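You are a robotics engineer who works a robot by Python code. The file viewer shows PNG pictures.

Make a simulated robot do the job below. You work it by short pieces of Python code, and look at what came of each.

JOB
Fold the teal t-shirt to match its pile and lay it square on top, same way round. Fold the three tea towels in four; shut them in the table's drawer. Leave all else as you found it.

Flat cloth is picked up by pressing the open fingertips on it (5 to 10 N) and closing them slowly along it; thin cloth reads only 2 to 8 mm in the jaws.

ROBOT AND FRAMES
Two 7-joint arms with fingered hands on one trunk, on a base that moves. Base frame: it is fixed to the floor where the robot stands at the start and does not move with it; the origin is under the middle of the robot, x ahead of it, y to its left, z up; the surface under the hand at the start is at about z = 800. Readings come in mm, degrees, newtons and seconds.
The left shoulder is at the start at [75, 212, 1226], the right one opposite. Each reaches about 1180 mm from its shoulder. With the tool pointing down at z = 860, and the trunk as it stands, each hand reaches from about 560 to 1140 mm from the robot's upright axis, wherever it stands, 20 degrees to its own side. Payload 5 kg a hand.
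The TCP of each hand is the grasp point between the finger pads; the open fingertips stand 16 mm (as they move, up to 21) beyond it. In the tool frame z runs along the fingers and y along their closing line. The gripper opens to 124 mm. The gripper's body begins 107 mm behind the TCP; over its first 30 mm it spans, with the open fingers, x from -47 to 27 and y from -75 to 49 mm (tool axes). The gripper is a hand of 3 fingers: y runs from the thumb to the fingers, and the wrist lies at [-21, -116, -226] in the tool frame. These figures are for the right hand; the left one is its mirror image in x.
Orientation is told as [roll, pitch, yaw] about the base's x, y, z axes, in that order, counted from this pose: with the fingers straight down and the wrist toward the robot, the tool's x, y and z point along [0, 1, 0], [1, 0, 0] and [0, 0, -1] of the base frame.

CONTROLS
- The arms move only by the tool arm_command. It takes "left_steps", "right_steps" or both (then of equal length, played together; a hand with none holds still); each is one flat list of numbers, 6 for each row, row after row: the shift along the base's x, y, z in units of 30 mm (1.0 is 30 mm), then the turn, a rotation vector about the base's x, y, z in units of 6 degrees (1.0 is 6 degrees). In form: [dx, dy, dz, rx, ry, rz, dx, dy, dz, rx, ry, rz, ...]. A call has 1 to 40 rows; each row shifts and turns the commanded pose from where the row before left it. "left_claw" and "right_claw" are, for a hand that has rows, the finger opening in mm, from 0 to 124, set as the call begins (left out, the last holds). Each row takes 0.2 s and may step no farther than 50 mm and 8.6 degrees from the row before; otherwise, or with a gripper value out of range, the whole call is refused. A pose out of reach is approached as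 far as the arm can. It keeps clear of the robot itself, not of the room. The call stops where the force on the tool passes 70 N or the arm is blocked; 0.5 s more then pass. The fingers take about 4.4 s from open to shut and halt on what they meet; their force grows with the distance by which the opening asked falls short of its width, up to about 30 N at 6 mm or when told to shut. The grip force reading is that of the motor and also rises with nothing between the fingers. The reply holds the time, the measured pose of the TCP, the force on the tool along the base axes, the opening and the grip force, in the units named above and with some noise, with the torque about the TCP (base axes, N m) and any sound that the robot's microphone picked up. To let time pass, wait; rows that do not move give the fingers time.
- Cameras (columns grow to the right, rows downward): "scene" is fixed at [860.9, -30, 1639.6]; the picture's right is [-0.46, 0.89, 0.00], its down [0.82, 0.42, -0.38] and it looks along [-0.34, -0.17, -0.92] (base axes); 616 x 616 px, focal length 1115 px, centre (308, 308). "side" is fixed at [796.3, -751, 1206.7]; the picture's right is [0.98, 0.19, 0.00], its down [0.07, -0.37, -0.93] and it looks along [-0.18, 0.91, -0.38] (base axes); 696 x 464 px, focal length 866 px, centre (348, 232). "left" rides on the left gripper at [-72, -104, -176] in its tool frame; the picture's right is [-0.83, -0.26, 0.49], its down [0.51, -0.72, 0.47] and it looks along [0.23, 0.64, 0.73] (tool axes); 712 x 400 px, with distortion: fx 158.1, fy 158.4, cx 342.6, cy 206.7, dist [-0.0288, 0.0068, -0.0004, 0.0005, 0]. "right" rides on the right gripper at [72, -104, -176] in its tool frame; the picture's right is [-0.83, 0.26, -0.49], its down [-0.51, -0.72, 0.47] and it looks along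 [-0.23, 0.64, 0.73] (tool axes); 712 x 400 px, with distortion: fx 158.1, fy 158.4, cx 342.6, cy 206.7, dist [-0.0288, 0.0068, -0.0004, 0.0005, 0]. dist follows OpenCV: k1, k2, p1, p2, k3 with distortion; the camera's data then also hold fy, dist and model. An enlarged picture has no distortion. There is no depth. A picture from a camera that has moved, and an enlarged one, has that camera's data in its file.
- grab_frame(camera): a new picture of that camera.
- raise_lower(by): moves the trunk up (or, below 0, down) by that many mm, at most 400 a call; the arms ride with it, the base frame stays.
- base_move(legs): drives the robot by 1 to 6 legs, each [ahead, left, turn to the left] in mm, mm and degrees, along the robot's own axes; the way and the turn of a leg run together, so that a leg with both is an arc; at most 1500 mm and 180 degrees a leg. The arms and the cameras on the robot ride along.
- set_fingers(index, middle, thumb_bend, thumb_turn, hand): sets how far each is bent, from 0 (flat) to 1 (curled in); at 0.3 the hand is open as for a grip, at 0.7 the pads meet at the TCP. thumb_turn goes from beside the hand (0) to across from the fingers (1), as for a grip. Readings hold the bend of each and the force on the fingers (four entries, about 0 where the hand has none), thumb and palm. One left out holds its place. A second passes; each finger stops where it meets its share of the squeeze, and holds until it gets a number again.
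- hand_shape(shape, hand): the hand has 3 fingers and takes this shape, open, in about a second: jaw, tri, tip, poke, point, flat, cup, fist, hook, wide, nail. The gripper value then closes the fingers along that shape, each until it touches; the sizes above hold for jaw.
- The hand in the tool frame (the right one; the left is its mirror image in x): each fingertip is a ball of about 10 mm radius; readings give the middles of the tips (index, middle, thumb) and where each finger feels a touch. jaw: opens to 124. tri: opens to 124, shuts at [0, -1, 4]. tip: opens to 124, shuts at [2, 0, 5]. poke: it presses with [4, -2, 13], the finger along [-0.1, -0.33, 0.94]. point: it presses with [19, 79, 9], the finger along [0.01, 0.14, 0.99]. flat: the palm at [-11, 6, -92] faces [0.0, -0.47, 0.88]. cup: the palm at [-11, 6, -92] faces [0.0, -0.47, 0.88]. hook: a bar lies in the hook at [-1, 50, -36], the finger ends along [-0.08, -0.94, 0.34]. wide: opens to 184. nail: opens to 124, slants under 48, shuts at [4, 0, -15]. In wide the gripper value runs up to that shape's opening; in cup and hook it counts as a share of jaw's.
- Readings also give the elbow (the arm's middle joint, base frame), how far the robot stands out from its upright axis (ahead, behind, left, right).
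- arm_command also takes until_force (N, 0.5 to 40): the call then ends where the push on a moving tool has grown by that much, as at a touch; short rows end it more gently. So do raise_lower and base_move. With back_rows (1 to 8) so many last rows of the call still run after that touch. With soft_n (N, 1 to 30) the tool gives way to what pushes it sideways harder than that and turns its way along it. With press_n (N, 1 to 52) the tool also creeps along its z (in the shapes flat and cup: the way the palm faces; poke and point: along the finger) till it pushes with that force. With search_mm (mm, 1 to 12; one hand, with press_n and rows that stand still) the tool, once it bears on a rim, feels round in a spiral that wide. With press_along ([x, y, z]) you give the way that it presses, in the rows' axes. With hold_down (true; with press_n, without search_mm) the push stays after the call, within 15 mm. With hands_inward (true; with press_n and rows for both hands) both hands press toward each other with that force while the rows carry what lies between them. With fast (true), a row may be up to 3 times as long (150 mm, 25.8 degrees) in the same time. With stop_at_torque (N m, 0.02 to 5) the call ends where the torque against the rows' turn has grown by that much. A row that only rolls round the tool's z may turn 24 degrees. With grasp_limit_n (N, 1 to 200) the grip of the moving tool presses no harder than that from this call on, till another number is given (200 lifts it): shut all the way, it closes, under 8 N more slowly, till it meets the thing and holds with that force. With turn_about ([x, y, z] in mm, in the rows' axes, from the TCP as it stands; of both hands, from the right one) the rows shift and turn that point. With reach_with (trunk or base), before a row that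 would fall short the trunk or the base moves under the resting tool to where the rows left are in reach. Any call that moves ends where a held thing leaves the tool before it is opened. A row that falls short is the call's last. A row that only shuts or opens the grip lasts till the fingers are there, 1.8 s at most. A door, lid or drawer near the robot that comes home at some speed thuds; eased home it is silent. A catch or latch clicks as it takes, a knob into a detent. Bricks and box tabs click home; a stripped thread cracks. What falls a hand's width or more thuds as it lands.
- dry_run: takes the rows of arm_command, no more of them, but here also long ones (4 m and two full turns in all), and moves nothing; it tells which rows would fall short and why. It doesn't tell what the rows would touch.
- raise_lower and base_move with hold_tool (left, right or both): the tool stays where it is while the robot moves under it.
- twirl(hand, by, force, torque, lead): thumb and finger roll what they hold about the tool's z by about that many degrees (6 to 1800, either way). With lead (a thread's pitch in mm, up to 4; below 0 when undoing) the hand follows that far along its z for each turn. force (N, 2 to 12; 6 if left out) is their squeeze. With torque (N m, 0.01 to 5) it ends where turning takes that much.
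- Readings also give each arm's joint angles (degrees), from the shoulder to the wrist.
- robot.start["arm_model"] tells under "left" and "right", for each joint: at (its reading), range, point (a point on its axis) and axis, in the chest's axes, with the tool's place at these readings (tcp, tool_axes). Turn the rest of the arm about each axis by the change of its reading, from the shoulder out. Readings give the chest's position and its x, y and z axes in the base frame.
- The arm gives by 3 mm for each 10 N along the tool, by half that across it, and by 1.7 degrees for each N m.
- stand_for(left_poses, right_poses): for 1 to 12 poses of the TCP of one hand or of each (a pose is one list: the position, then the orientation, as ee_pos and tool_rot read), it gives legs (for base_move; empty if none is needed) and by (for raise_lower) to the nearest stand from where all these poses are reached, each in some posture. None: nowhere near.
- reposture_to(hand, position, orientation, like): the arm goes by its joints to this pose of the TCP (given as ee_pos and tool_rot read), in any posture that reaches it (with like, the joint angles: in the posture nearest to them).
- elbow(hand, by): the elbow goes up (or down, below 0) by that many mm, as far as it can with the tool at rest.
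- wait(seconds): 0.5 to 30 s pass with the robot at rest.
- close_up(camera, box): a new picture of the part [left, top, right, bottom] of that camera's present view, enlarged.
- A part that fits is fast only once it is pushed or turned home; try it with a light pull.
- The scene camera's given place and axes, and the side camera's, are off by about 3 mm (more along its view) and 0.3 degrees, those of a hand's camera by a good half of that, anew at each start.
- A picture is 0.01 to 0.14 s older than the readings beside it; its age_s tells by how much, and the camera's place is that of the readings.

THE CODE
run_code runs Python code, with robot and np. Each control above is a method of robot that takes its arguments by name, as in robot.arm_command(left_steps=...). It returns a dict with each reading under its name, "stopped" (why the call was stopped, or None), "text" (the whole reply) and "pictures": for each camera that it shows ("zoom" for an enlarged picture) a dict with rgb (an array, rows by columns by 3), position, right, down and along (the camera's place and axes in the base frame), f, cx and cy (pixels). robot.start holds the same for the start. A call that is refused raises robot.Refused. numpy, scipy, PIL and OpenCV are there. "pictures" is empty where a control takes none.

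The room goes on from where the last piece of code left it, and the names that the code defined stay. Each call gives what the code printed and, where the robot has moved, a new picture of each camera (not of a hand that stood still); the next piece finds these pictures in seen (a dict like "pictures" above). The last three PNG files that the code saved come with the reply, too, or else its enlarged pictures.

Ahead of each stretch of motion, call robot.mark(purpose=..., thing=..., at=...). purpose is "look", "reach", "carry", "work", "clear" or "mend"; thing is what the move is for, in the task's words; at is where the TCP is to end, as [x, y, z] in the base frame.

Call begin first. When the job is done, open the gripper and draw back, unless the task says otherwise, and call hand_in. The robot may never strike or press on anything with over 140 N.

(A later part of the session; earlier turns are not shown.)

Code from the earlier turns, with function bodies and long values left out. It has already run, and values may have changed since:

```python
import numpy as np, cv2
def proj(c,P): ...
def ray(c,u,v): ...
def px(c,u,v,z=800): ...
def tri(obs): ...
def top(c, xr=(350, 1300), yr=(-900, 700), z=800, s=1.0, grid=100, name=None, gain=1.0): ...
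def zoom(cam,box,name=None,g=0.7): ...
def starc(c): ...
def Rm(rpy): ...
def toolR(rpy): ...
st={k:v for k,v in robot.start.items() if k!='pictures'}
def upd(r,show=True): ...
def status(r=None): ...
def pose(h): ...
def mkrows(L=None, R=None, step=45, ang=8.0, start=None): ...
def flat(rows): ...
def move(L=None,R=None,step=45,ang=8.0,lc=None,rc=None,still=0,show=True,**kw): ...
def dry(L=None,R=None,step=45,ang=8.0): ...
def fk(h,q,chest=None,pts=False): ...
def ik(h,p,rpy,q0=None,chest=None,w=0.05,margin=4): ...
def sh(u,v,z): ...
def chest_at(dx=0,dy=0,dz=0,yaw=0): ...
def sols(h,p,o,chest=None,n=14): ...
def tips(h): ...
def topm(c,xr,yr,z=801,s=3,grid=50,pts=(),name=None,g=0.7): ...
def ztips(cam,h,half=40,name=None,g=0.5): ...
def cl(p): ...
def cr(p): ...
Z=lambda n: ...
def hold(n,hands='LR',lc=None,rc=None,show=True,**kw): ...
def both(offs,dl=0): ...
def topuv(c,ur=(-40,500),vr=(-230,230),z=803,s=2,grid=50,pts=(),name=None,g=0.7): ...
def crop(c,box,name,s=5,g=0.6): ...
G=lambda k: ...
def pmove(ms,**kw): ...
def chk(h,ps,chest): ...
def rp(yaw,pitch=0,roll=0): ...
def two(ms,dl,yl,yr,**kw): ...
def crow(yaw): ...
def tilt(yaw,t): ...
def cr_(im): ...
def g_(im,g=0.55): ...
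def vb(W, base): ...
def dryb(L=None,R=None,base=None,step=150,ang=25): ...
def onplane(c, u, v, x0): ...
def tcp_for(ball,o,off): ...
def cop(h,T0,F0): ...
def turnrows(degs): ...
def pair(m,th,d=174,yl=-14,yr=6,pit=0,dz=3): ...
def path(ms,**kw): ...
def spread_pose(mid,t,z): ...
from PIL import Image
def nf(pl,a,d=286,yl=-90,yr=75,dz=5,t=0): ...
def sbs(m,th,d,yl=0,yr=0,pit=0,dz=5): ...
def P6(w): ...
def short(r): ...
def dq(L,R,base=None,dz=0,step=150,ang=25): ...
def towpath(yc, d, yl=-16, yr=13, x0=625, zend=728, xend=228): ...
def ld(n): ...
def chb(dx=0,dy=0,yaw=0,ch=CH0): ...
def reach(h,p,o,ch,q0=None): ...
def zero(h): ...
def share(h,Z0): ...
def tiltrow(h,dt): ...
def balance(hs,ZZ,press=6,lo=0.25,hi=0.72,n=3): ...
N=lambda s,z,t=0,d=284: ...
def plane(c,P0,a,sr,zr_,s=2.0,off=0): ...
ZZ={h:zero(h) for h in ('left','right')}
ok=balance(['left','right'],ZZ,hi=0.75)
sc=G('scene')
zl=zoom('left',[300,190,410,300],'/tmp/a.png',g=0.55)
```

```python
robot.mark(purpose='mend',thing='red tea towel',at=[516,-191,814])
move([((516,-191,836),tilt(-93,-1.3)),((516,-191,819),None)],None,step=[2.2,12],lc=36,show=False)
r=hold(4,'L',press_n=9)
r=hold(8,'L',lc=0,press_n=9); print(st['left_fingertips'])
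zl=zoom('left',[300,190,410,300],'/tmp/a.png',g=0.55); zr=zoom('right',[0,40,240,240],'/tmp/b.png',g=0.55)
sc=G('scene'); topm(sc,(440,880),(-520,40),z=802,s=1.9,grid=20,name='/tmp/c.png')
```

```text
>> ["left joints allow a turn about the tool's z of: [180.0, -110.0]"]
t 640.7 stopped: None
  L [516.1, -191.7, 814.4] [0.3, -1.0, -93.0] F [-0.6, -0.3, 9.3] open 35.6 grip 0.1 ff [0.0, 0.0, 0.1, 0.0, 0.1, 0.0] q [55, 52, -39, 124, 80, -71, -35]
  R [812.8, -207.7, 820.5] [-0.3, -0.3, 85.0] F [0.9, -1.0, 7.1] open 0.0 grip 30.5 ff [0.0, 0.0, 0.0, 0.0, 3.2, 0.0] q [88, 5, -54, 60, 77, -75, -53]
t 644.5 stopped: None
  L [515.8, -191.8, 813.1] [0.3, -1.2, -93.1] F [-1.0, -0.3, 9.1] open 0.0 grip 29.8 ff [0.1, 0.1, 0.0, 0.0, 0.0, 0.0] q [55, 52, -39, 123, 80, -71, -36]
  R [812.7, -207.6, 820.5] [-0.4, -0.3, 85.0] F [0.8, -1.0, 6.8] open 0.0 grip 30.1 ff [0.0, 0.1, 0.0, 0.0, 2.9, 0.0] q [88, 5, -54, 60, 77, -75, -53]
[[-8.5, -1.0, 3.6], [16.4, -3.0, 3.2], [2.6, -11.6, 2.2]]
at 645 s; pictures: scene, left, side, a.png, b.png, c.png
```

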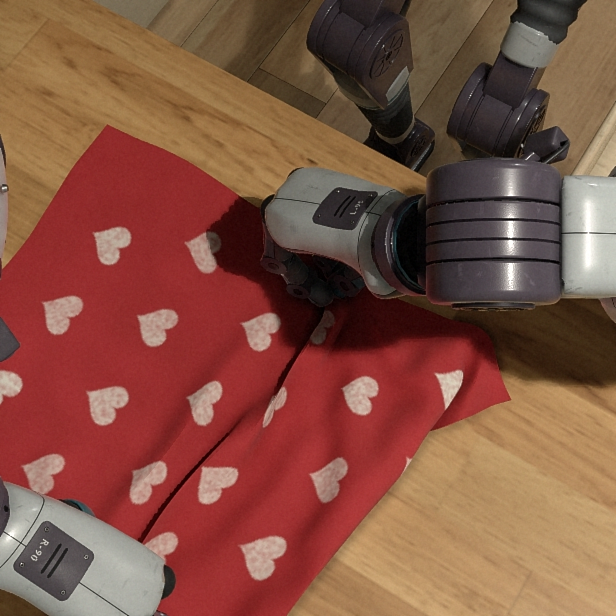

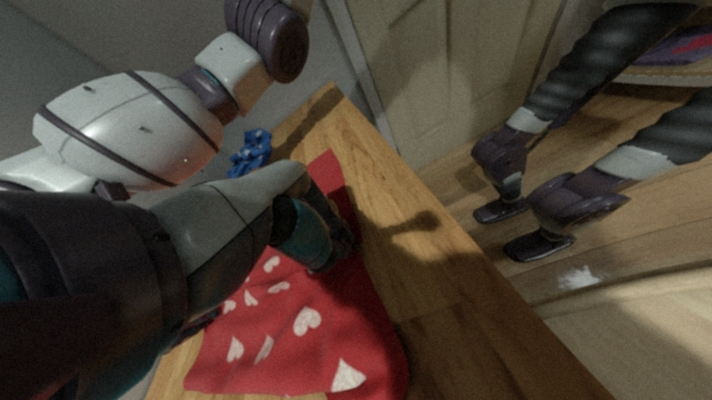

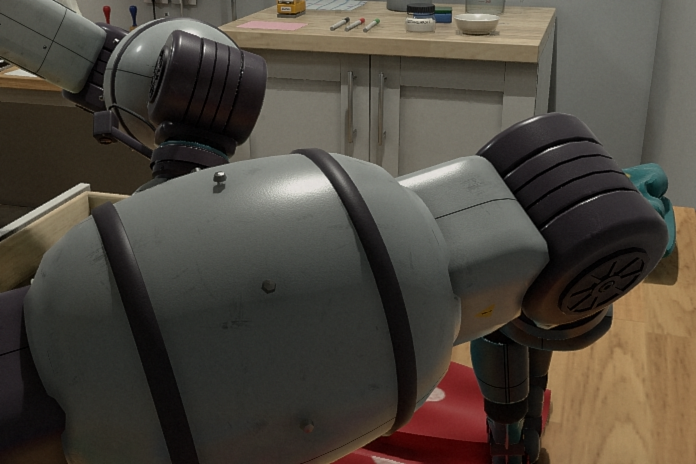

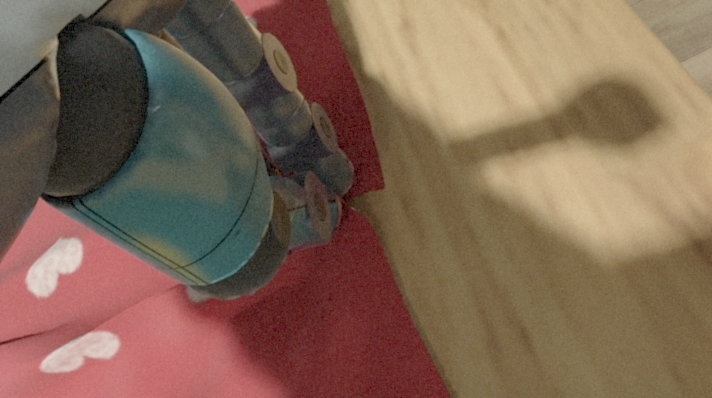

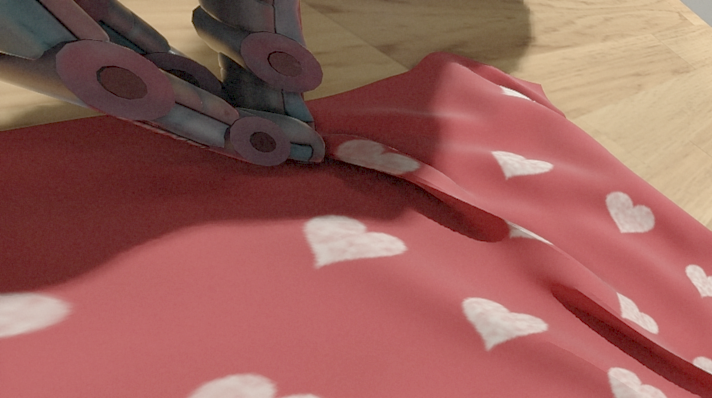

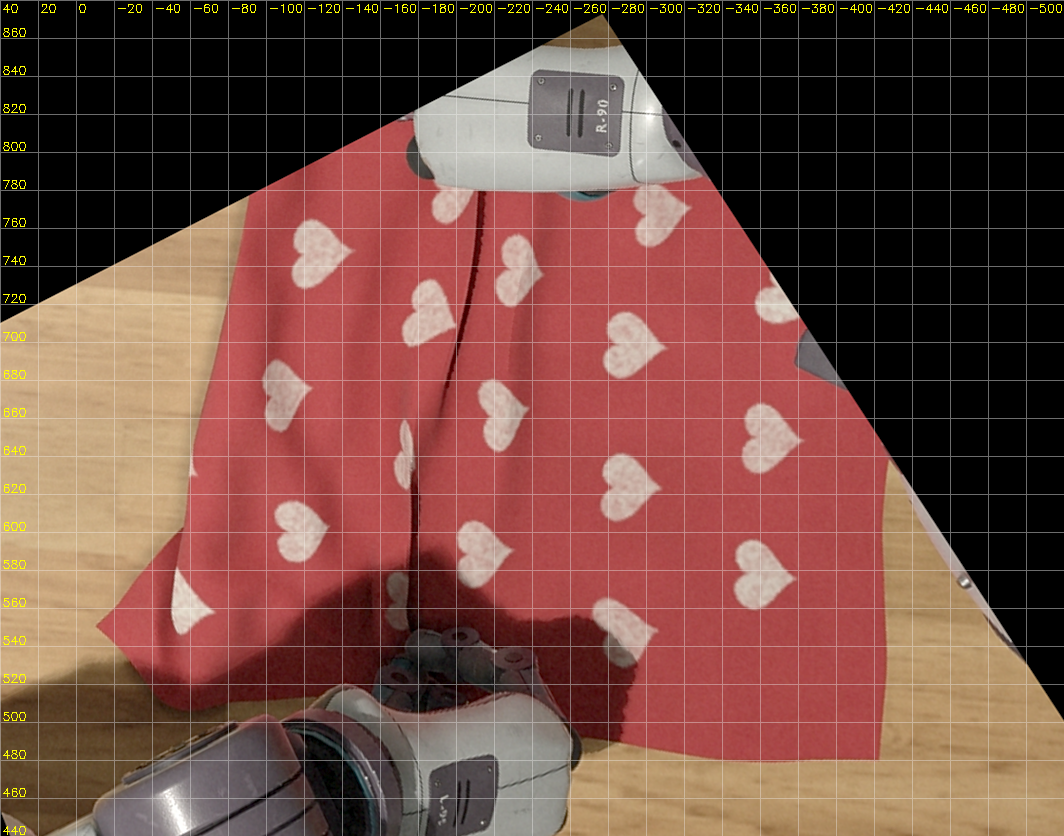

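```python
robot.mark(purpose='work',thing='red tea towel',at=[517,-188,855])
move([((517,-189,853),tilt(-93,0))],[((811,-203,860),None)],step=14)
print(st['left_fingertips'],st['right_fingertips'])
zl=zoom('left',[300,190,410,300],'/tmp/a.png',g=0.55); zr=zoom('right',[0,40,240,240],'/tmp/b.png',g=0.55)
```

```text
t 645.4 stopped: stopped in row 3 (left hand): the held thing left the tool; the commanded pose is now the measured one
  L [517.2, -189.3, 847.4] [0.0, -0.6, -92.9] F [-0.4, 0.2, 0.7] open 0.0 grip 29.7 ff [0.0, 0.0, 0.0, 0.0, 0.0, 0.0] q [58, 53, -38, 125, 82, -74, -33]
  R [809.7, -203.2, 853.4] [-0.2, -0.2, 85.0] F [-0.4, -0.6, 0.2] open 0.0 grip 30.0 ff [0.0, 0.0, 0.1, 0.0, 0.0, 0.0] q [89, 6, -53, 62, 77, -77, -50]
  >> ["left joints allow a turn about the tool's z of: [180.0, -100.0]", "right joints allow a turn about the tool's z of: [140.0, -50.0]", 'stopped in row 3 (left hand): the held thing left the tool; the commanded pose is now the measured one']
[[-9.2, -0.3, 3.3], [16.1, -2.9, 1.1], [1.6, -8.7, 1.5]] [[8.4, 4.1, 4.9], [-11.7, 2.8, 4.7], [1.1, -13.4, 3.3]]
at 646 s; pictures: scene, right, left, side, a.png, b.png
```

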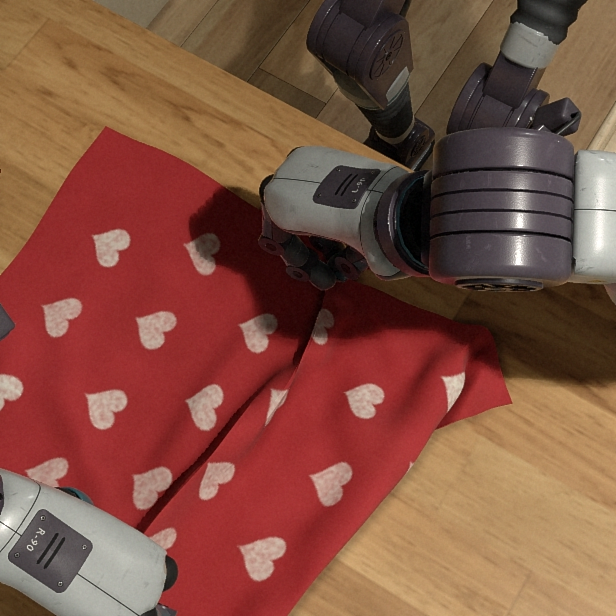

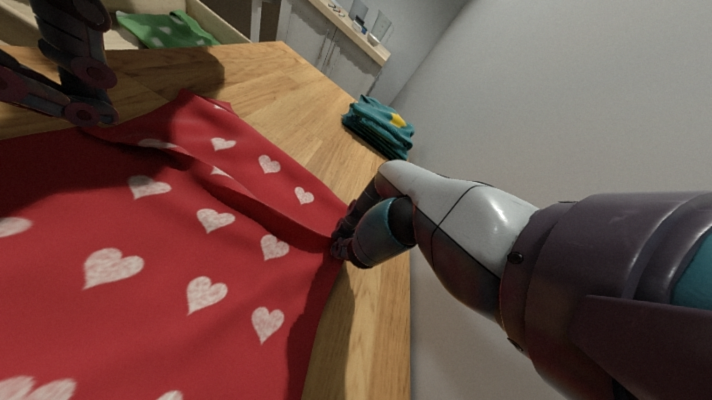

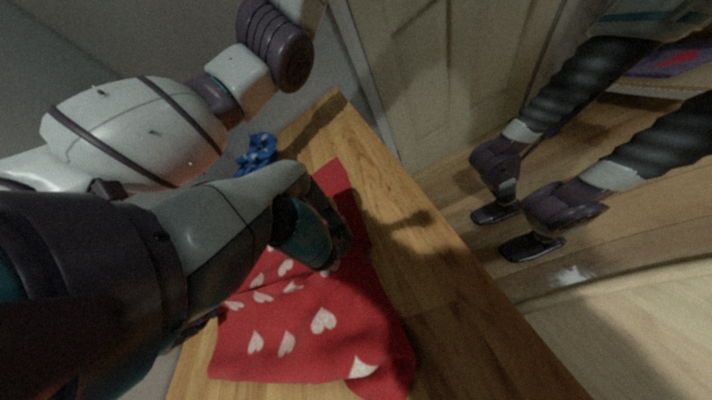

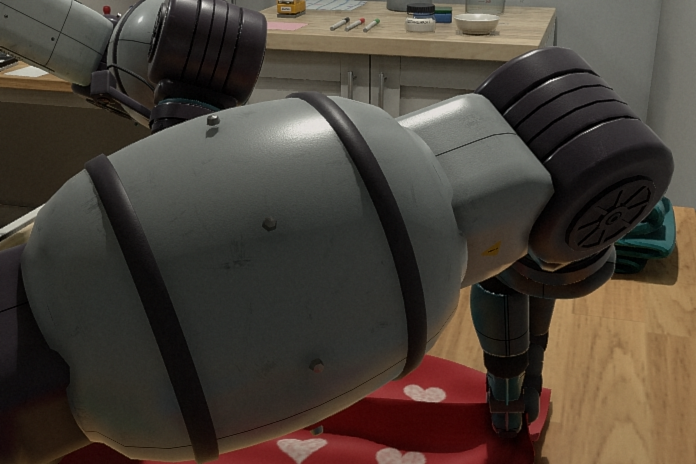

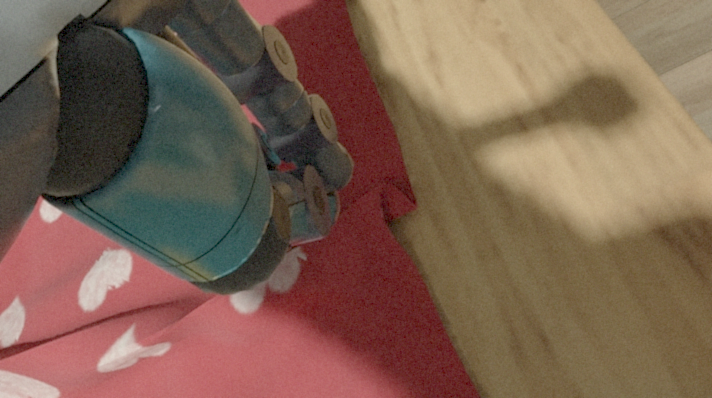

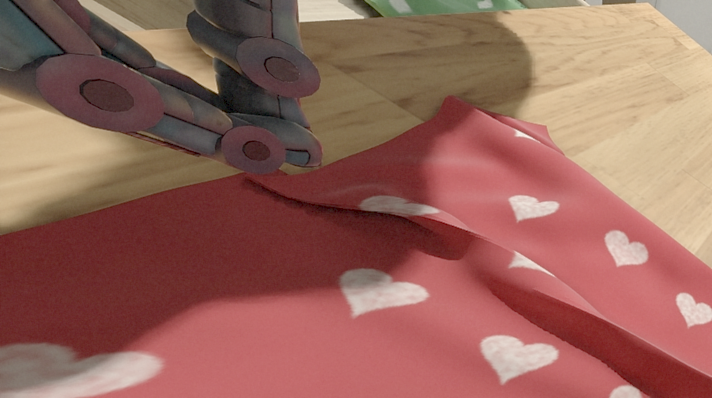

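```python
robot.mark(purpose='mend',thing='red tea towel',at=[517,-191,814])
move([((517,-191,838),tilt(-93,-0.4)),((517,-191,820),None)],None,step=[1.2,5],lc=74,show=False)
ZL=zero('left')
r=hold(4,'L',press_n=7); print(share('left',ZL),st['left_fingertips'])
```

```text
>> ["left joints allow a turn about the tool's z of: [180.0, -110.0]"]
t 649.6 stopped: None
  L [517.1, -191.2, 813.7] [-0.1, -0.5, -92.9] F [-0.7, 0.4, 7.8] open 74.8 grip 0.1 ff [0.0, 0.0, 0.0, 0.0, 0.1, 0.1] q [55, 52, -40, 123, 80, -72, -35]
  R [809.4, -203.4, 853.5] [-0.2, -0.3, 85.0] F [-0.4, -0.5, 0.2] open 0.0 grip 29.9 ff [0.1, 0.0, 0.1, 0.0, 0.0, 0.0] q [89, 6, -53, 62, 77, -77, -50]
(0.54, array([-0.3,  0.5,  7.3])) [[-8.1, 46.5, 5.2], [15.7, 47.1, 4.8], [0.0, -47.4, 3.2]]
at 650 s; pictures: scene, left, side
```

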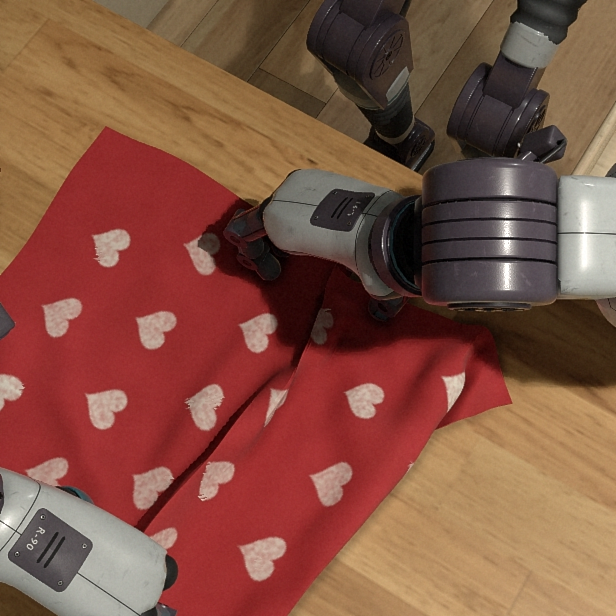

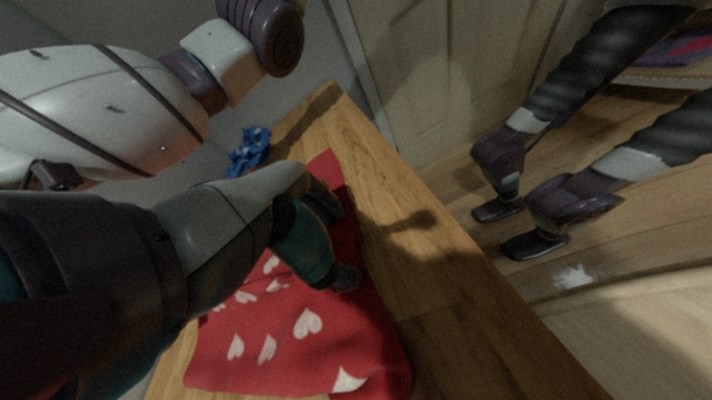

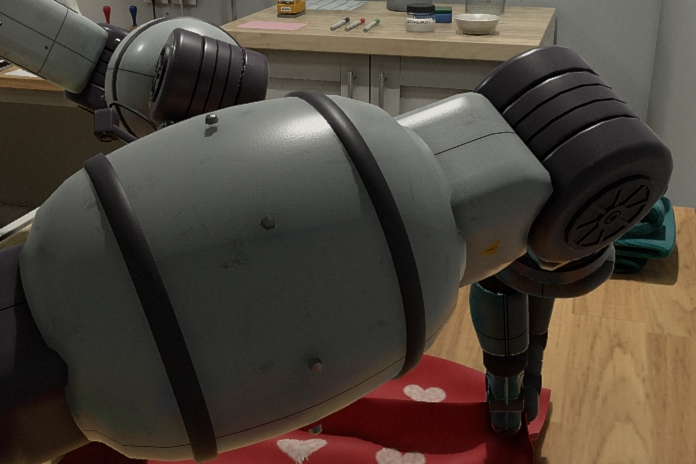

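```python
robot.mark(purpose='work',thing='red tea towel',at=[517,-191,814])
r=hold(6,'L',lc=36,press_n=7); print(share('left',ZL),st['left_fingertips'])
zl=zoom('left',[300,190,410,300],'/tmp/a.png',g=0.55)
r=hold(7,'L',lc=0,press_n=7); print(share('left',ZL),st['left_fingertips'])
zl=zoom('left',[300,190,410,300],'/tmp/b.png',g=0.55)
sc=G('scene'); topm(sc,(440,880),(-520,40),z=802,s=1.9,grid=20,name='/tmp/c.png')
```

```text
t 652.4 stopped: None
  L [516.8, -191.7, 813.6] [-0.1, -0.5, -92.9] F [-0.8, -0.9, 8.4] open 18.6 grip 1.0 ff [0.1, 0.1, 0.0, 0.0, 0.1, 0.0] q [55, 52, -40, 123, 80, -72, -35]
  R [809.4, -203.5, 853.4] [-0.2, -0.3, 85.0] F [-0.4, -0.6, 0.4] open 0.0 grip 29.8 ff [0.0, 0.0, 0.1, 0.0, 0.0, 0.0] q [89, 6, -53, 62, 77, -77, -50]
(0.23, array([-0.4, -0.8,  7.9])) [[-8.2, 16.9, 3.8], [15.4, 16.7, 4.7], [-0.8, -16.9, 2.8]]
t 654.5 stopped: None
  L [515.9, -191.4, 813.3] [-0.2, -0.7, -92.9] F [-1.4, 1.0, 8.1] open 3.0 grip 29.8 ff [1.9, 0.0, 0.1, 0.0, 0.0, 0.1] q [55, 52, -40, 123, 80, -71, -35]
  R [809.1, -203.4, 853.6] [-0.2, -0.3, 85.0] F [-1.0, -0.3, 0.5] open 0.0 grip 30.3 ff [0.0, 0.1, 0.0, 0.0, 0.0, 0.0] q [89, 6, -53, 62, 77, -77, -50]
(0.19, array([-1. ,  1.1,  7.6])) [[-6.2, 10.1, 3.8], [16.5, 6.5, 2.3], [0.7, -7.9, 0.9]]
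at 655 s; pictures: scene, left, side, a.png, b.png, c.png
```

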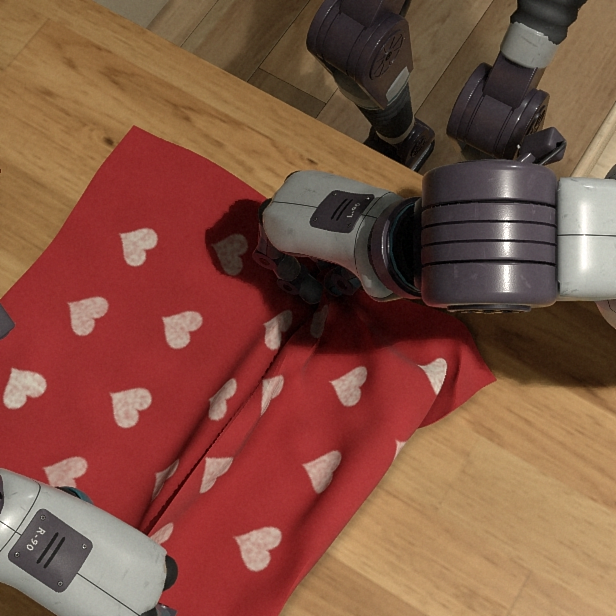

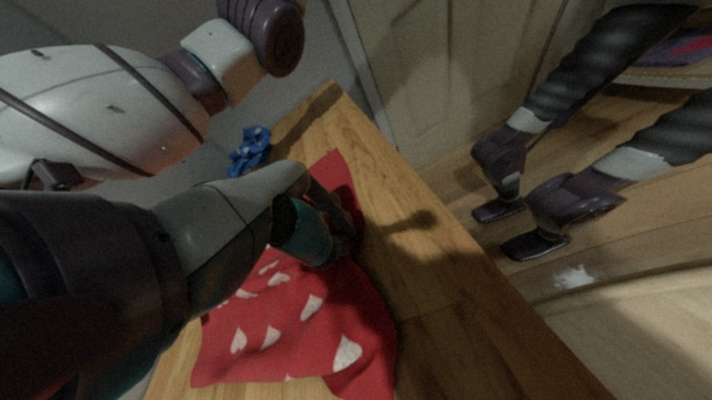

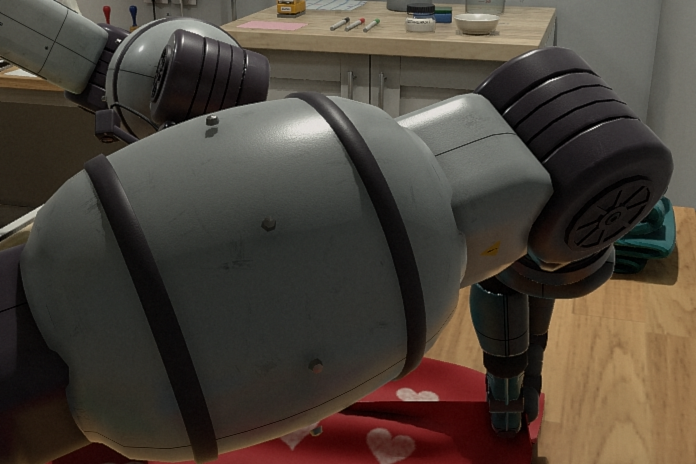

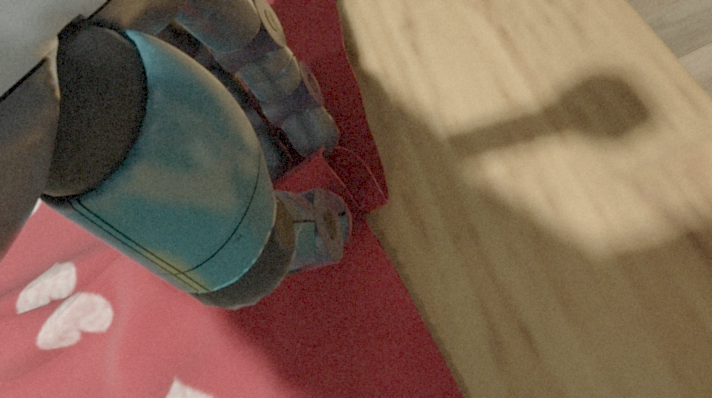

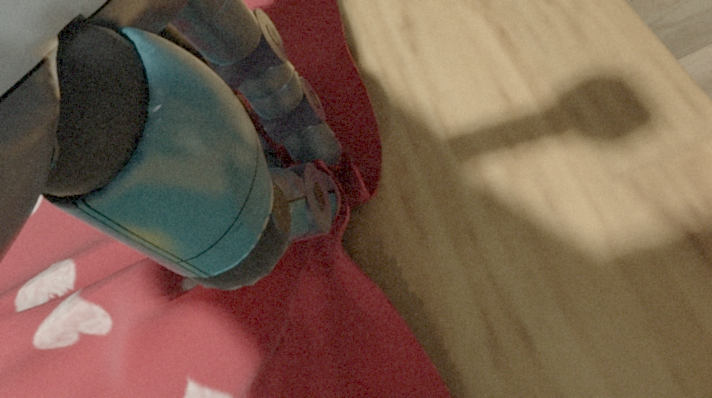

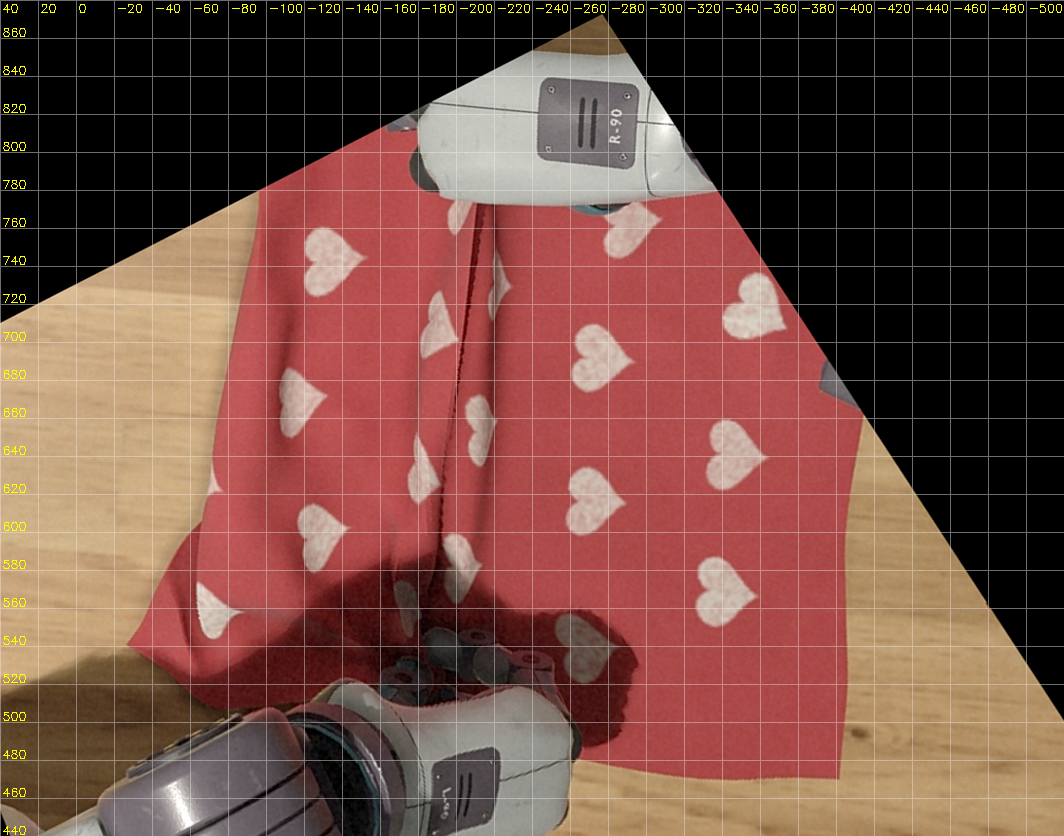

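```python
robot.mark(purpose='work',thing='red tea towel',at=[520,-130,1040])
a=-4; pe=np.array([np.sin(np.radians(-a)),np.cos(np.radians(a)),0]); E=np.array([500,-420,0.])
N=lambda s,z,t=0,d=291,dz=20: nf(E+s*pe+[0,0,z],a,d=d,yl=-89,yr=86,t=t,dz=dz)
pts=[(((517,-190,850),None),((808,-204,872),None)),N(255,950),N(292,1048)]
print(dq([p[0] for p in pts],[p[1] for p in pts]))
move([p[0] for p in pts],[p[1] for p in pts],step=[13,30,30])
zl=zoom('left',[170,130,520,400],'/tmp/a.png',g=0.55); zr=zoom('right',[0,30,420,400],'/tmp/b.png',g=0.55); zs=zoom('side',[100,60,696,464],'/tmp/c.png',g=0.5)
```

```text
['every row is in reach']
t 657.7 stopped: None
  L [521.4, -128.7, 1045.0] [0.0, 0.0, -93.0] F [1.4, -0.5, 0.4] open 0.0 grip 29.5 ff [0.1, 0.0, 0.1, 0.1, 0.1, 0.0] q [72, 58, -28, 128, 102, -87, -26]
  R [811.2, -149.3, 1067.1] [0.1, -0.1, 82.2] F [-1.8, -0.3, 0.0] open 0.0 grip 30.0 ff [0.1, 0.0, 0.1, 0.1, 0.1, 0.1] q [103, 0, -50, 63, 78, -86, -36]
  >> ["left joints allow a turn about the tool's z of: [170.0, -60.0]", "right joints allow a turn about the tool's z of: [180.0, -50.0]"]
at 658 s; pictures: scene, right, left, side, a.png, b.png, c.png
```

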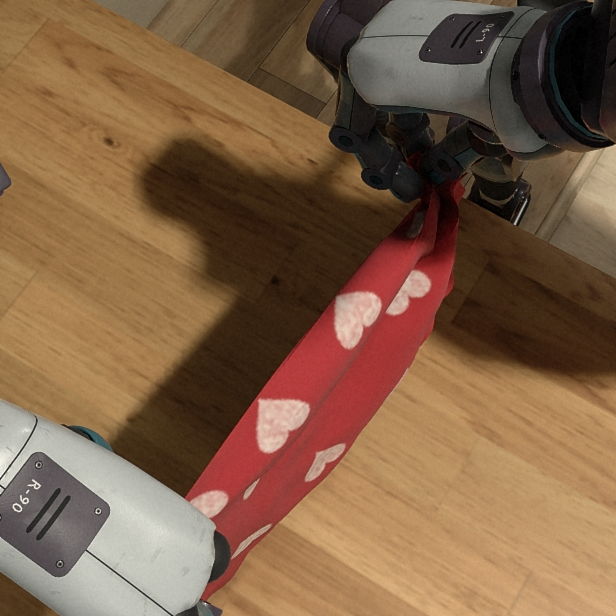

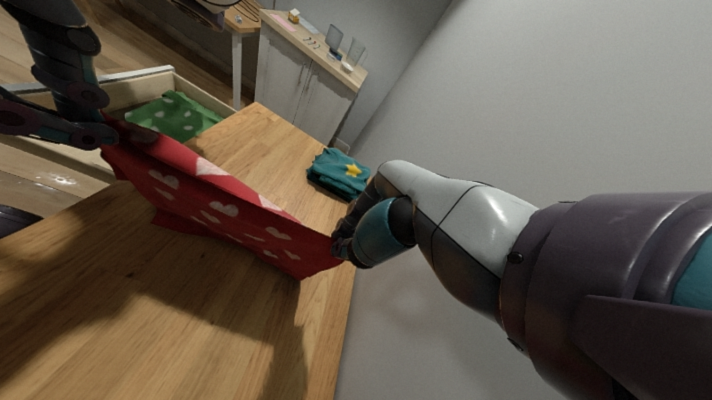

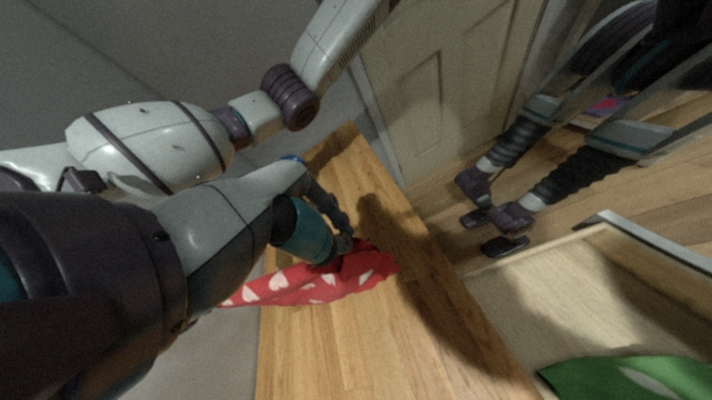

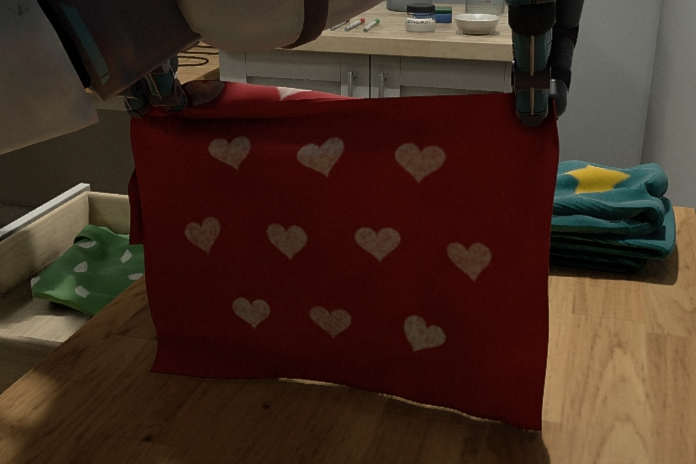

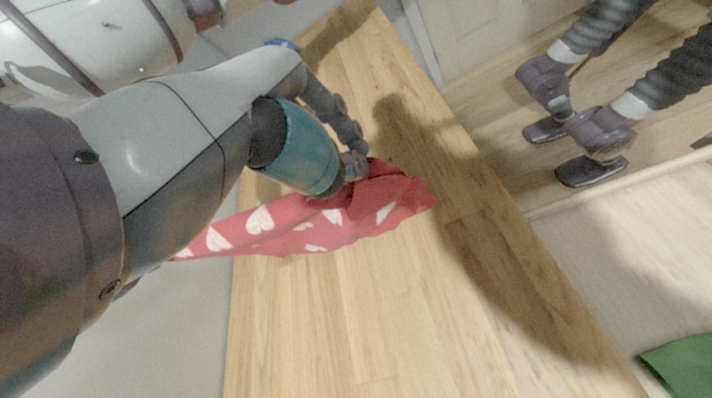

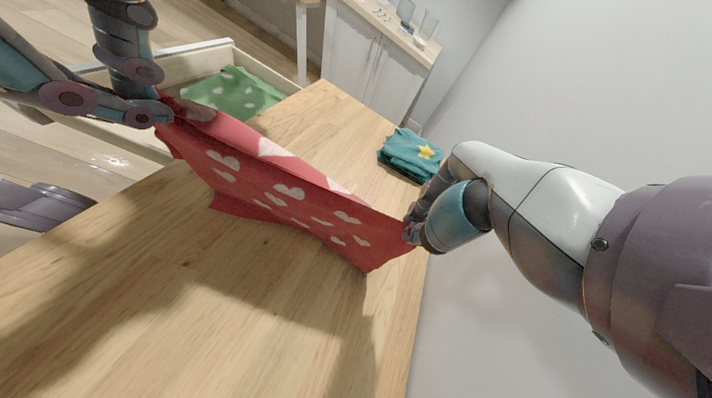

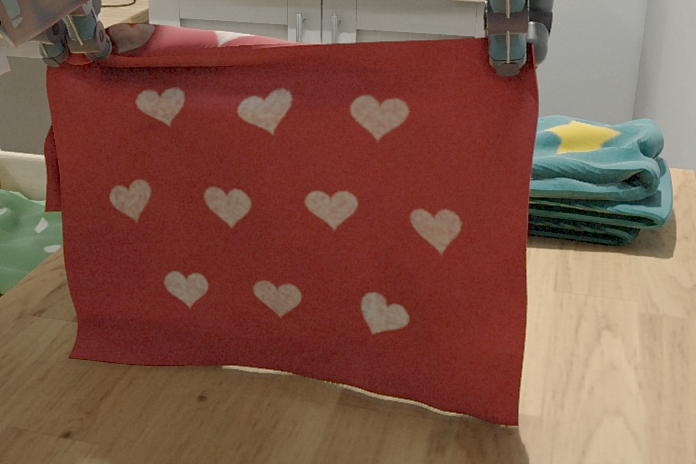

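```python
zl=zoom('left',[250,230,410,320],'/tmp/a.png',g=0.5); zs=zoom('side',[100,70,260,300],'/tmp/b.png',g=0.4); zc=zoom('scene',[200,170,500,616],'/tmp/c.png',g=0.5)
S=G('side'); print(px(S,151,372,803),px(S,541,431,803))
```

```text
[ 498.9 -137.8  803. ] [ 835.3 -161.2  803. ]
at 659 s; pictures: a.png, b.png, c.png
```

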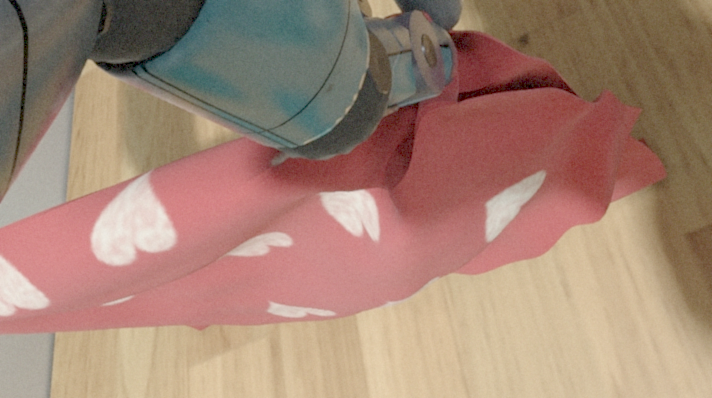

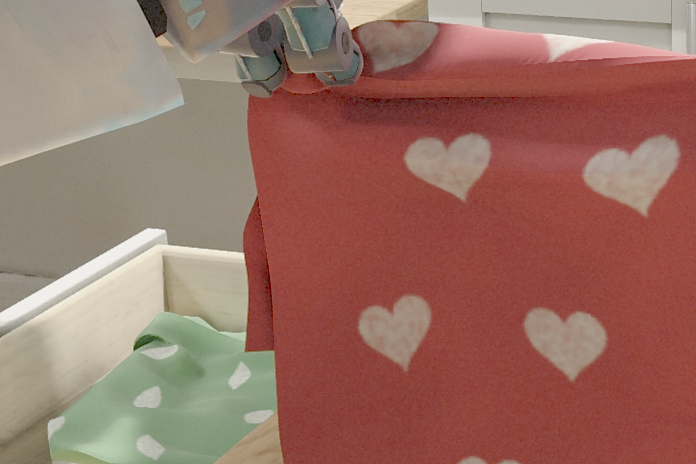

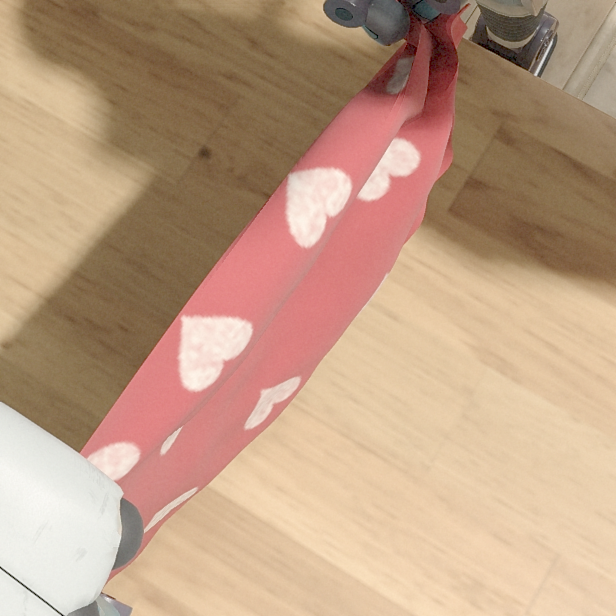

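```python
for p_ in ((641,109),(612,92),(666,177),(603,218)): print('corner',p_,tri([(zs,246,351),(zl,*p_)]))
print('crest hearts',tri([(zl,135,220),(zc,317,203)]),tri([(zl,10,285),(zc,213,350)]))
print('row5?',tri([(zl,352,213),(zc,390,168)]),tri([(zl,260,245),(zc,172,440)]))
for a_,b_ in (((303,311),(272,402)),((515,207),(385,277)),((260,245),(272,402))): print('row6?',a_,b_,tri([(zl,*a_),(zc,*b_)]))
zl2=zoom('left',[200,220,420,340]); zr2=zoom('right',[80,100,340,300],'/tmp/b.png',g=0.45)
Image.fromarray(plane(zl2,(521.4,-128.7),-4,(-60,360),(780,1100),s=2,off=18)).save('/tmp/a.png')
```

```text
corner (641, 109) (array([ 481.6, -118. ,  915.9]), [0.2, 0.2])
corner (612, 92) (array([ 487.7, -128.8,  921. ]), [0.9, 0.9])
corner (666, 177) (array([480. , -95.7, 907.4]), [8.8, 8.8])
corner (603, 218) (array([497.4, -98.3, 913.7]), [23.3, 23.3])
crest hearts (array([ 635.3, -117.9, 1048.8]), [4.4, 4.4]) (array([ 708.7, -128.1, 1039.5]), [4.1, 4.1])
row5? (array([ 584.9, -103.8,  996.7]), [4.8, 4.8]) (array([ 717.3, -155.7,  878.9]), [10.0, 10.0])
row6? (303, 311) (272, 402) (array([ 683.3, -112.6,  896.5]), [4.4, 4.4])
row6? (515, 207) (385, 277) (array([ 576.6, -107.8,  849.3]), [18.6, 18.6])
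row6? (260, 245) (272, 402) (array([ 684.2, -125.1,  925.5]), [20.7, 20.7])
at 659 s; pictures: b.png, a.png
```

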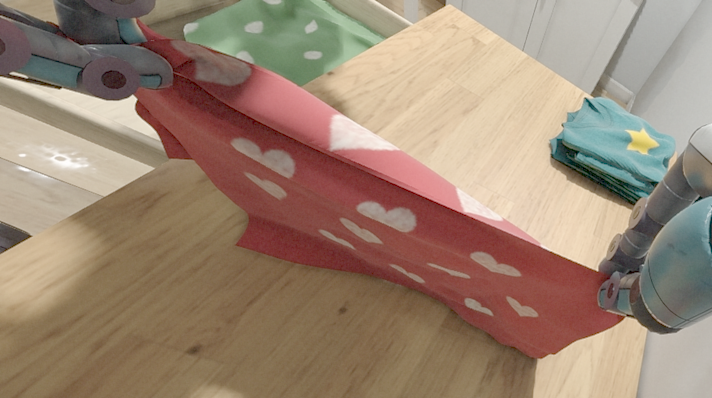

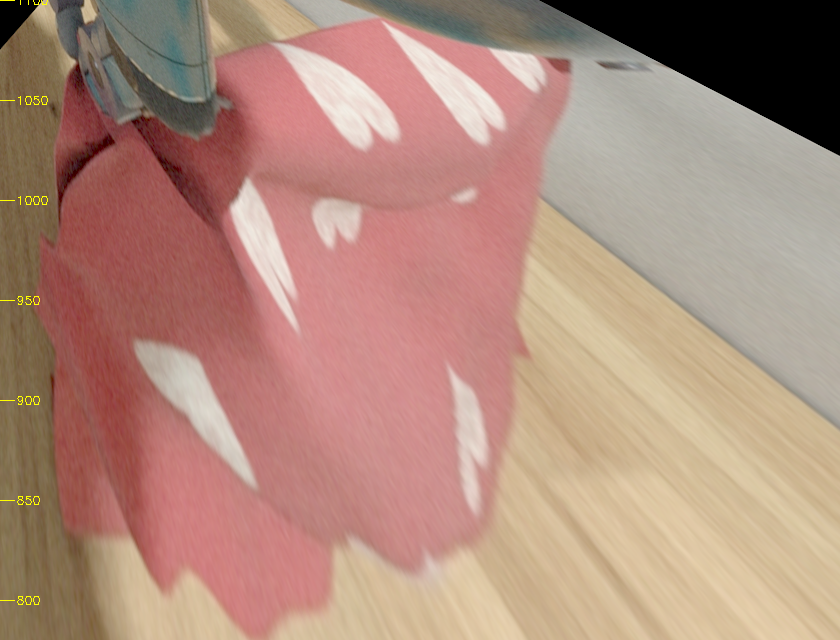

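```python
pts=[N(330,1022),N(400,1016)]
print(dq([p[0] for p in pts],[p[1] for p in pts]))
move([p[0] for p in pts],[p[1] for p in pts],step=[24,36])
zl=zoom('left',[200,200,440,360],'/tmp/a.png',g=0.5); zs=zoom('side',[100,60,696,464],'/tmp/b.png',g=0.5); zr2=zoom('right',[60,100,380,340],'/tmp/c.png',g=0.45)
```

```text
['every row is in reach']
t 661.3 stopped: None
  L [528.3, -21.3, 1016.3] [0.4, 0.4, -93.0] F [0.8, 0.0, 0.5] open 0.0 grip 29.9 ff [0.0, 0.0, 0.0, 0.0, 0.1, 0.1] q [58, 73, -19, 124, 109, -81, -43]
  R [817.9, -39.4, 1037.0] [-0.2, 0.2, 81.6] F [-1.7, -0.5, 0.0] open 0.0 grip 29.8 ff [0.0, 0.1, 0.0, 0.0, 0.1, 0.0] q [110, -7, -67, 51, 90, -73, -36]
  >> ["left joints allow a turn about the tool's z of: [150.0, -70.0]", "right joints allow a turn about the tool's z of: [130.0, -30.0]"]
at 662 s; pictures: scene, right, left, side, a.png, b.png, c.png
```

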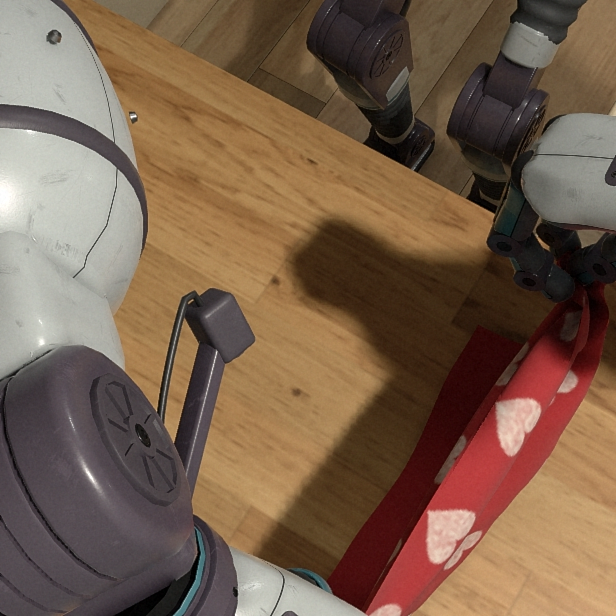

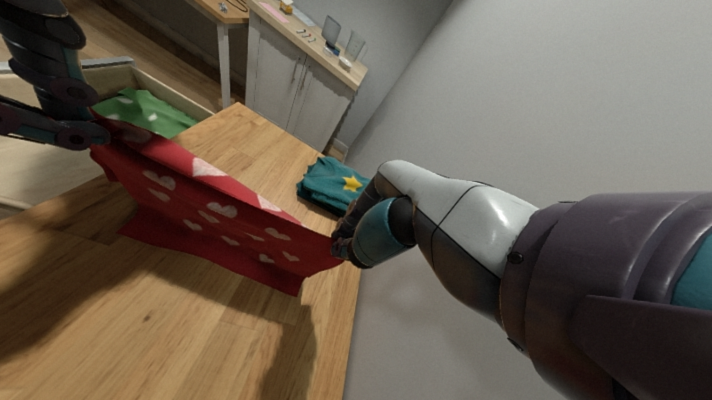

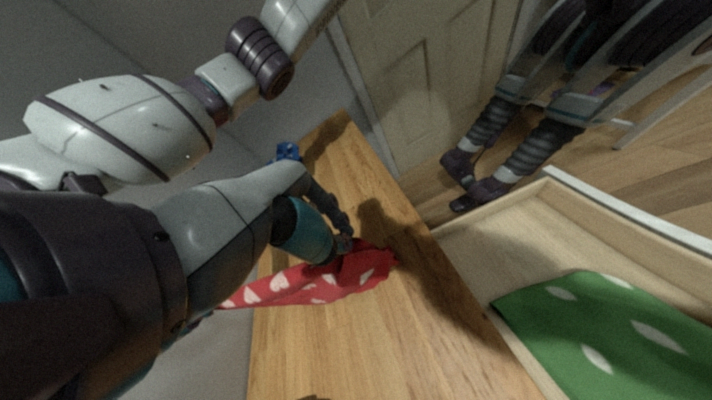

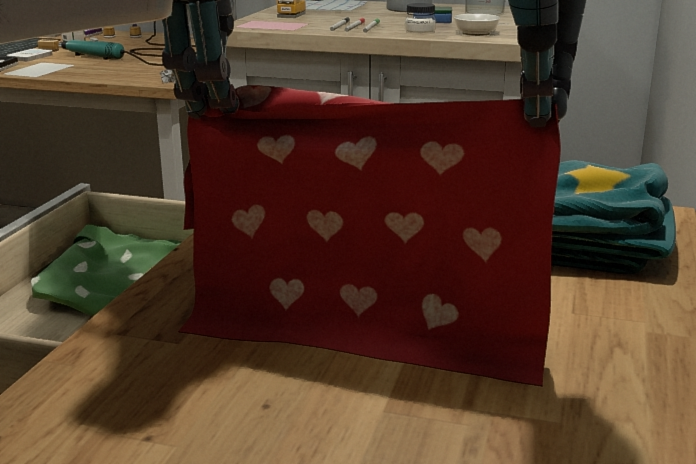

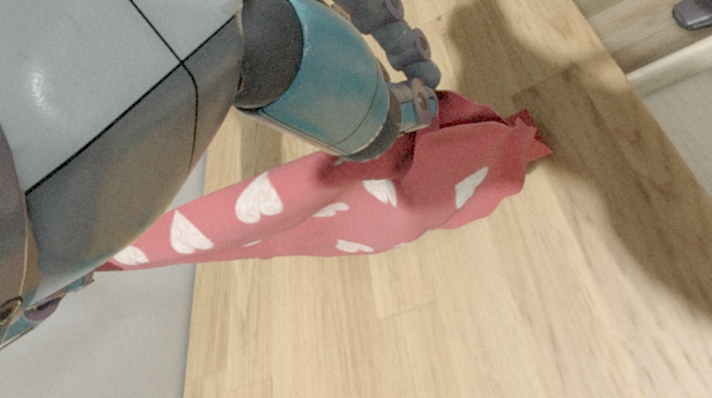

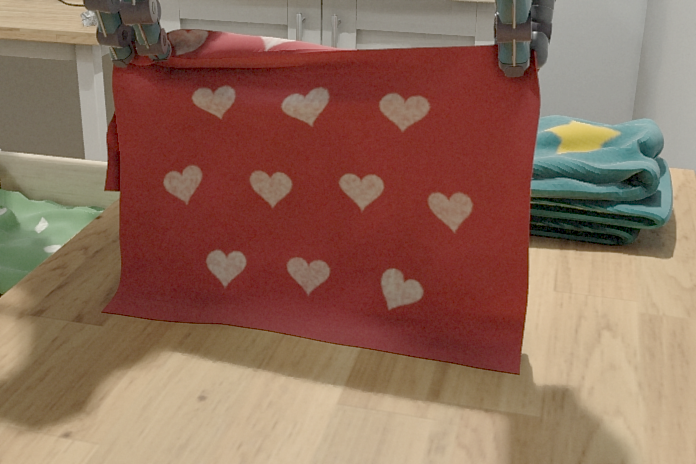

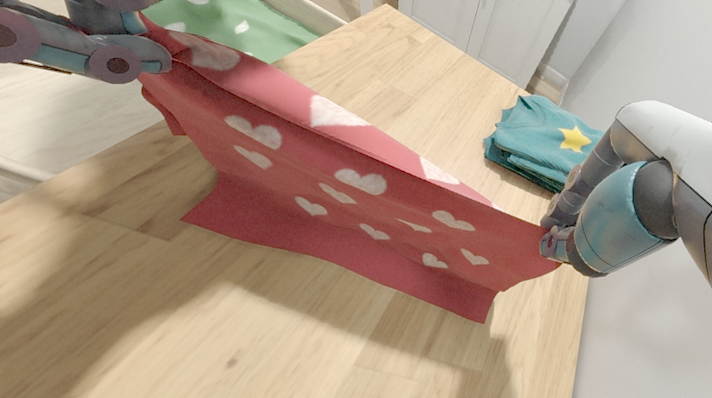

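```python
robot.mark(purpose='mend',thing='red tea towel',at=[528,-25,1070])
up_=[0,0,27/30,0,0,0]; sw=lambda d:list(np.r_[pe*d/30,0,0,0])
rows=[up_,up_,sw(-45),sw(-45),sw(45),sw(45),sw(-45),sw(-45),sw(45),sw(40),[0]*6,[0]*6]
r=upd(robot.arm_command(left_steps=flat(rows),right_steps=flat(rows)))
zl=zoom('left',[200,200,440,360],'/tmp/a.png',g=0.5); zs=zoom('side',[100,0,696,404],'/tmp/b.png',g=0.5); zr2=zoom('right',[60,100,380,340],'/tmp/c.png',g=0.45)
```

```text
t 665.3 stopped: None
  L [528.0, -26.3, 1070.1] [0.2, 0.3, -93.2] F [1.3, -0.2, 0.4] open 0.0 grip 30.2 ff [0.1, 0.0, 0.1, 0.0, 0.0, 0.1] q [66, 70, -18, 123, 112, -87, -38]
  R [817.5, -47.3, 1090.2] [-0.2, 0.2, 81.7] F [-2.1, -0.3, 0.1] open 0.0 grip 30.3 ff [0.1, 0.0, 0.0, 0.0, 0.0, 0.1] q [122, -4, -83, 51, 110, -67, -37]
at 666 s; pictures: scene, right, left, side, a.png, b.png, c.png
```

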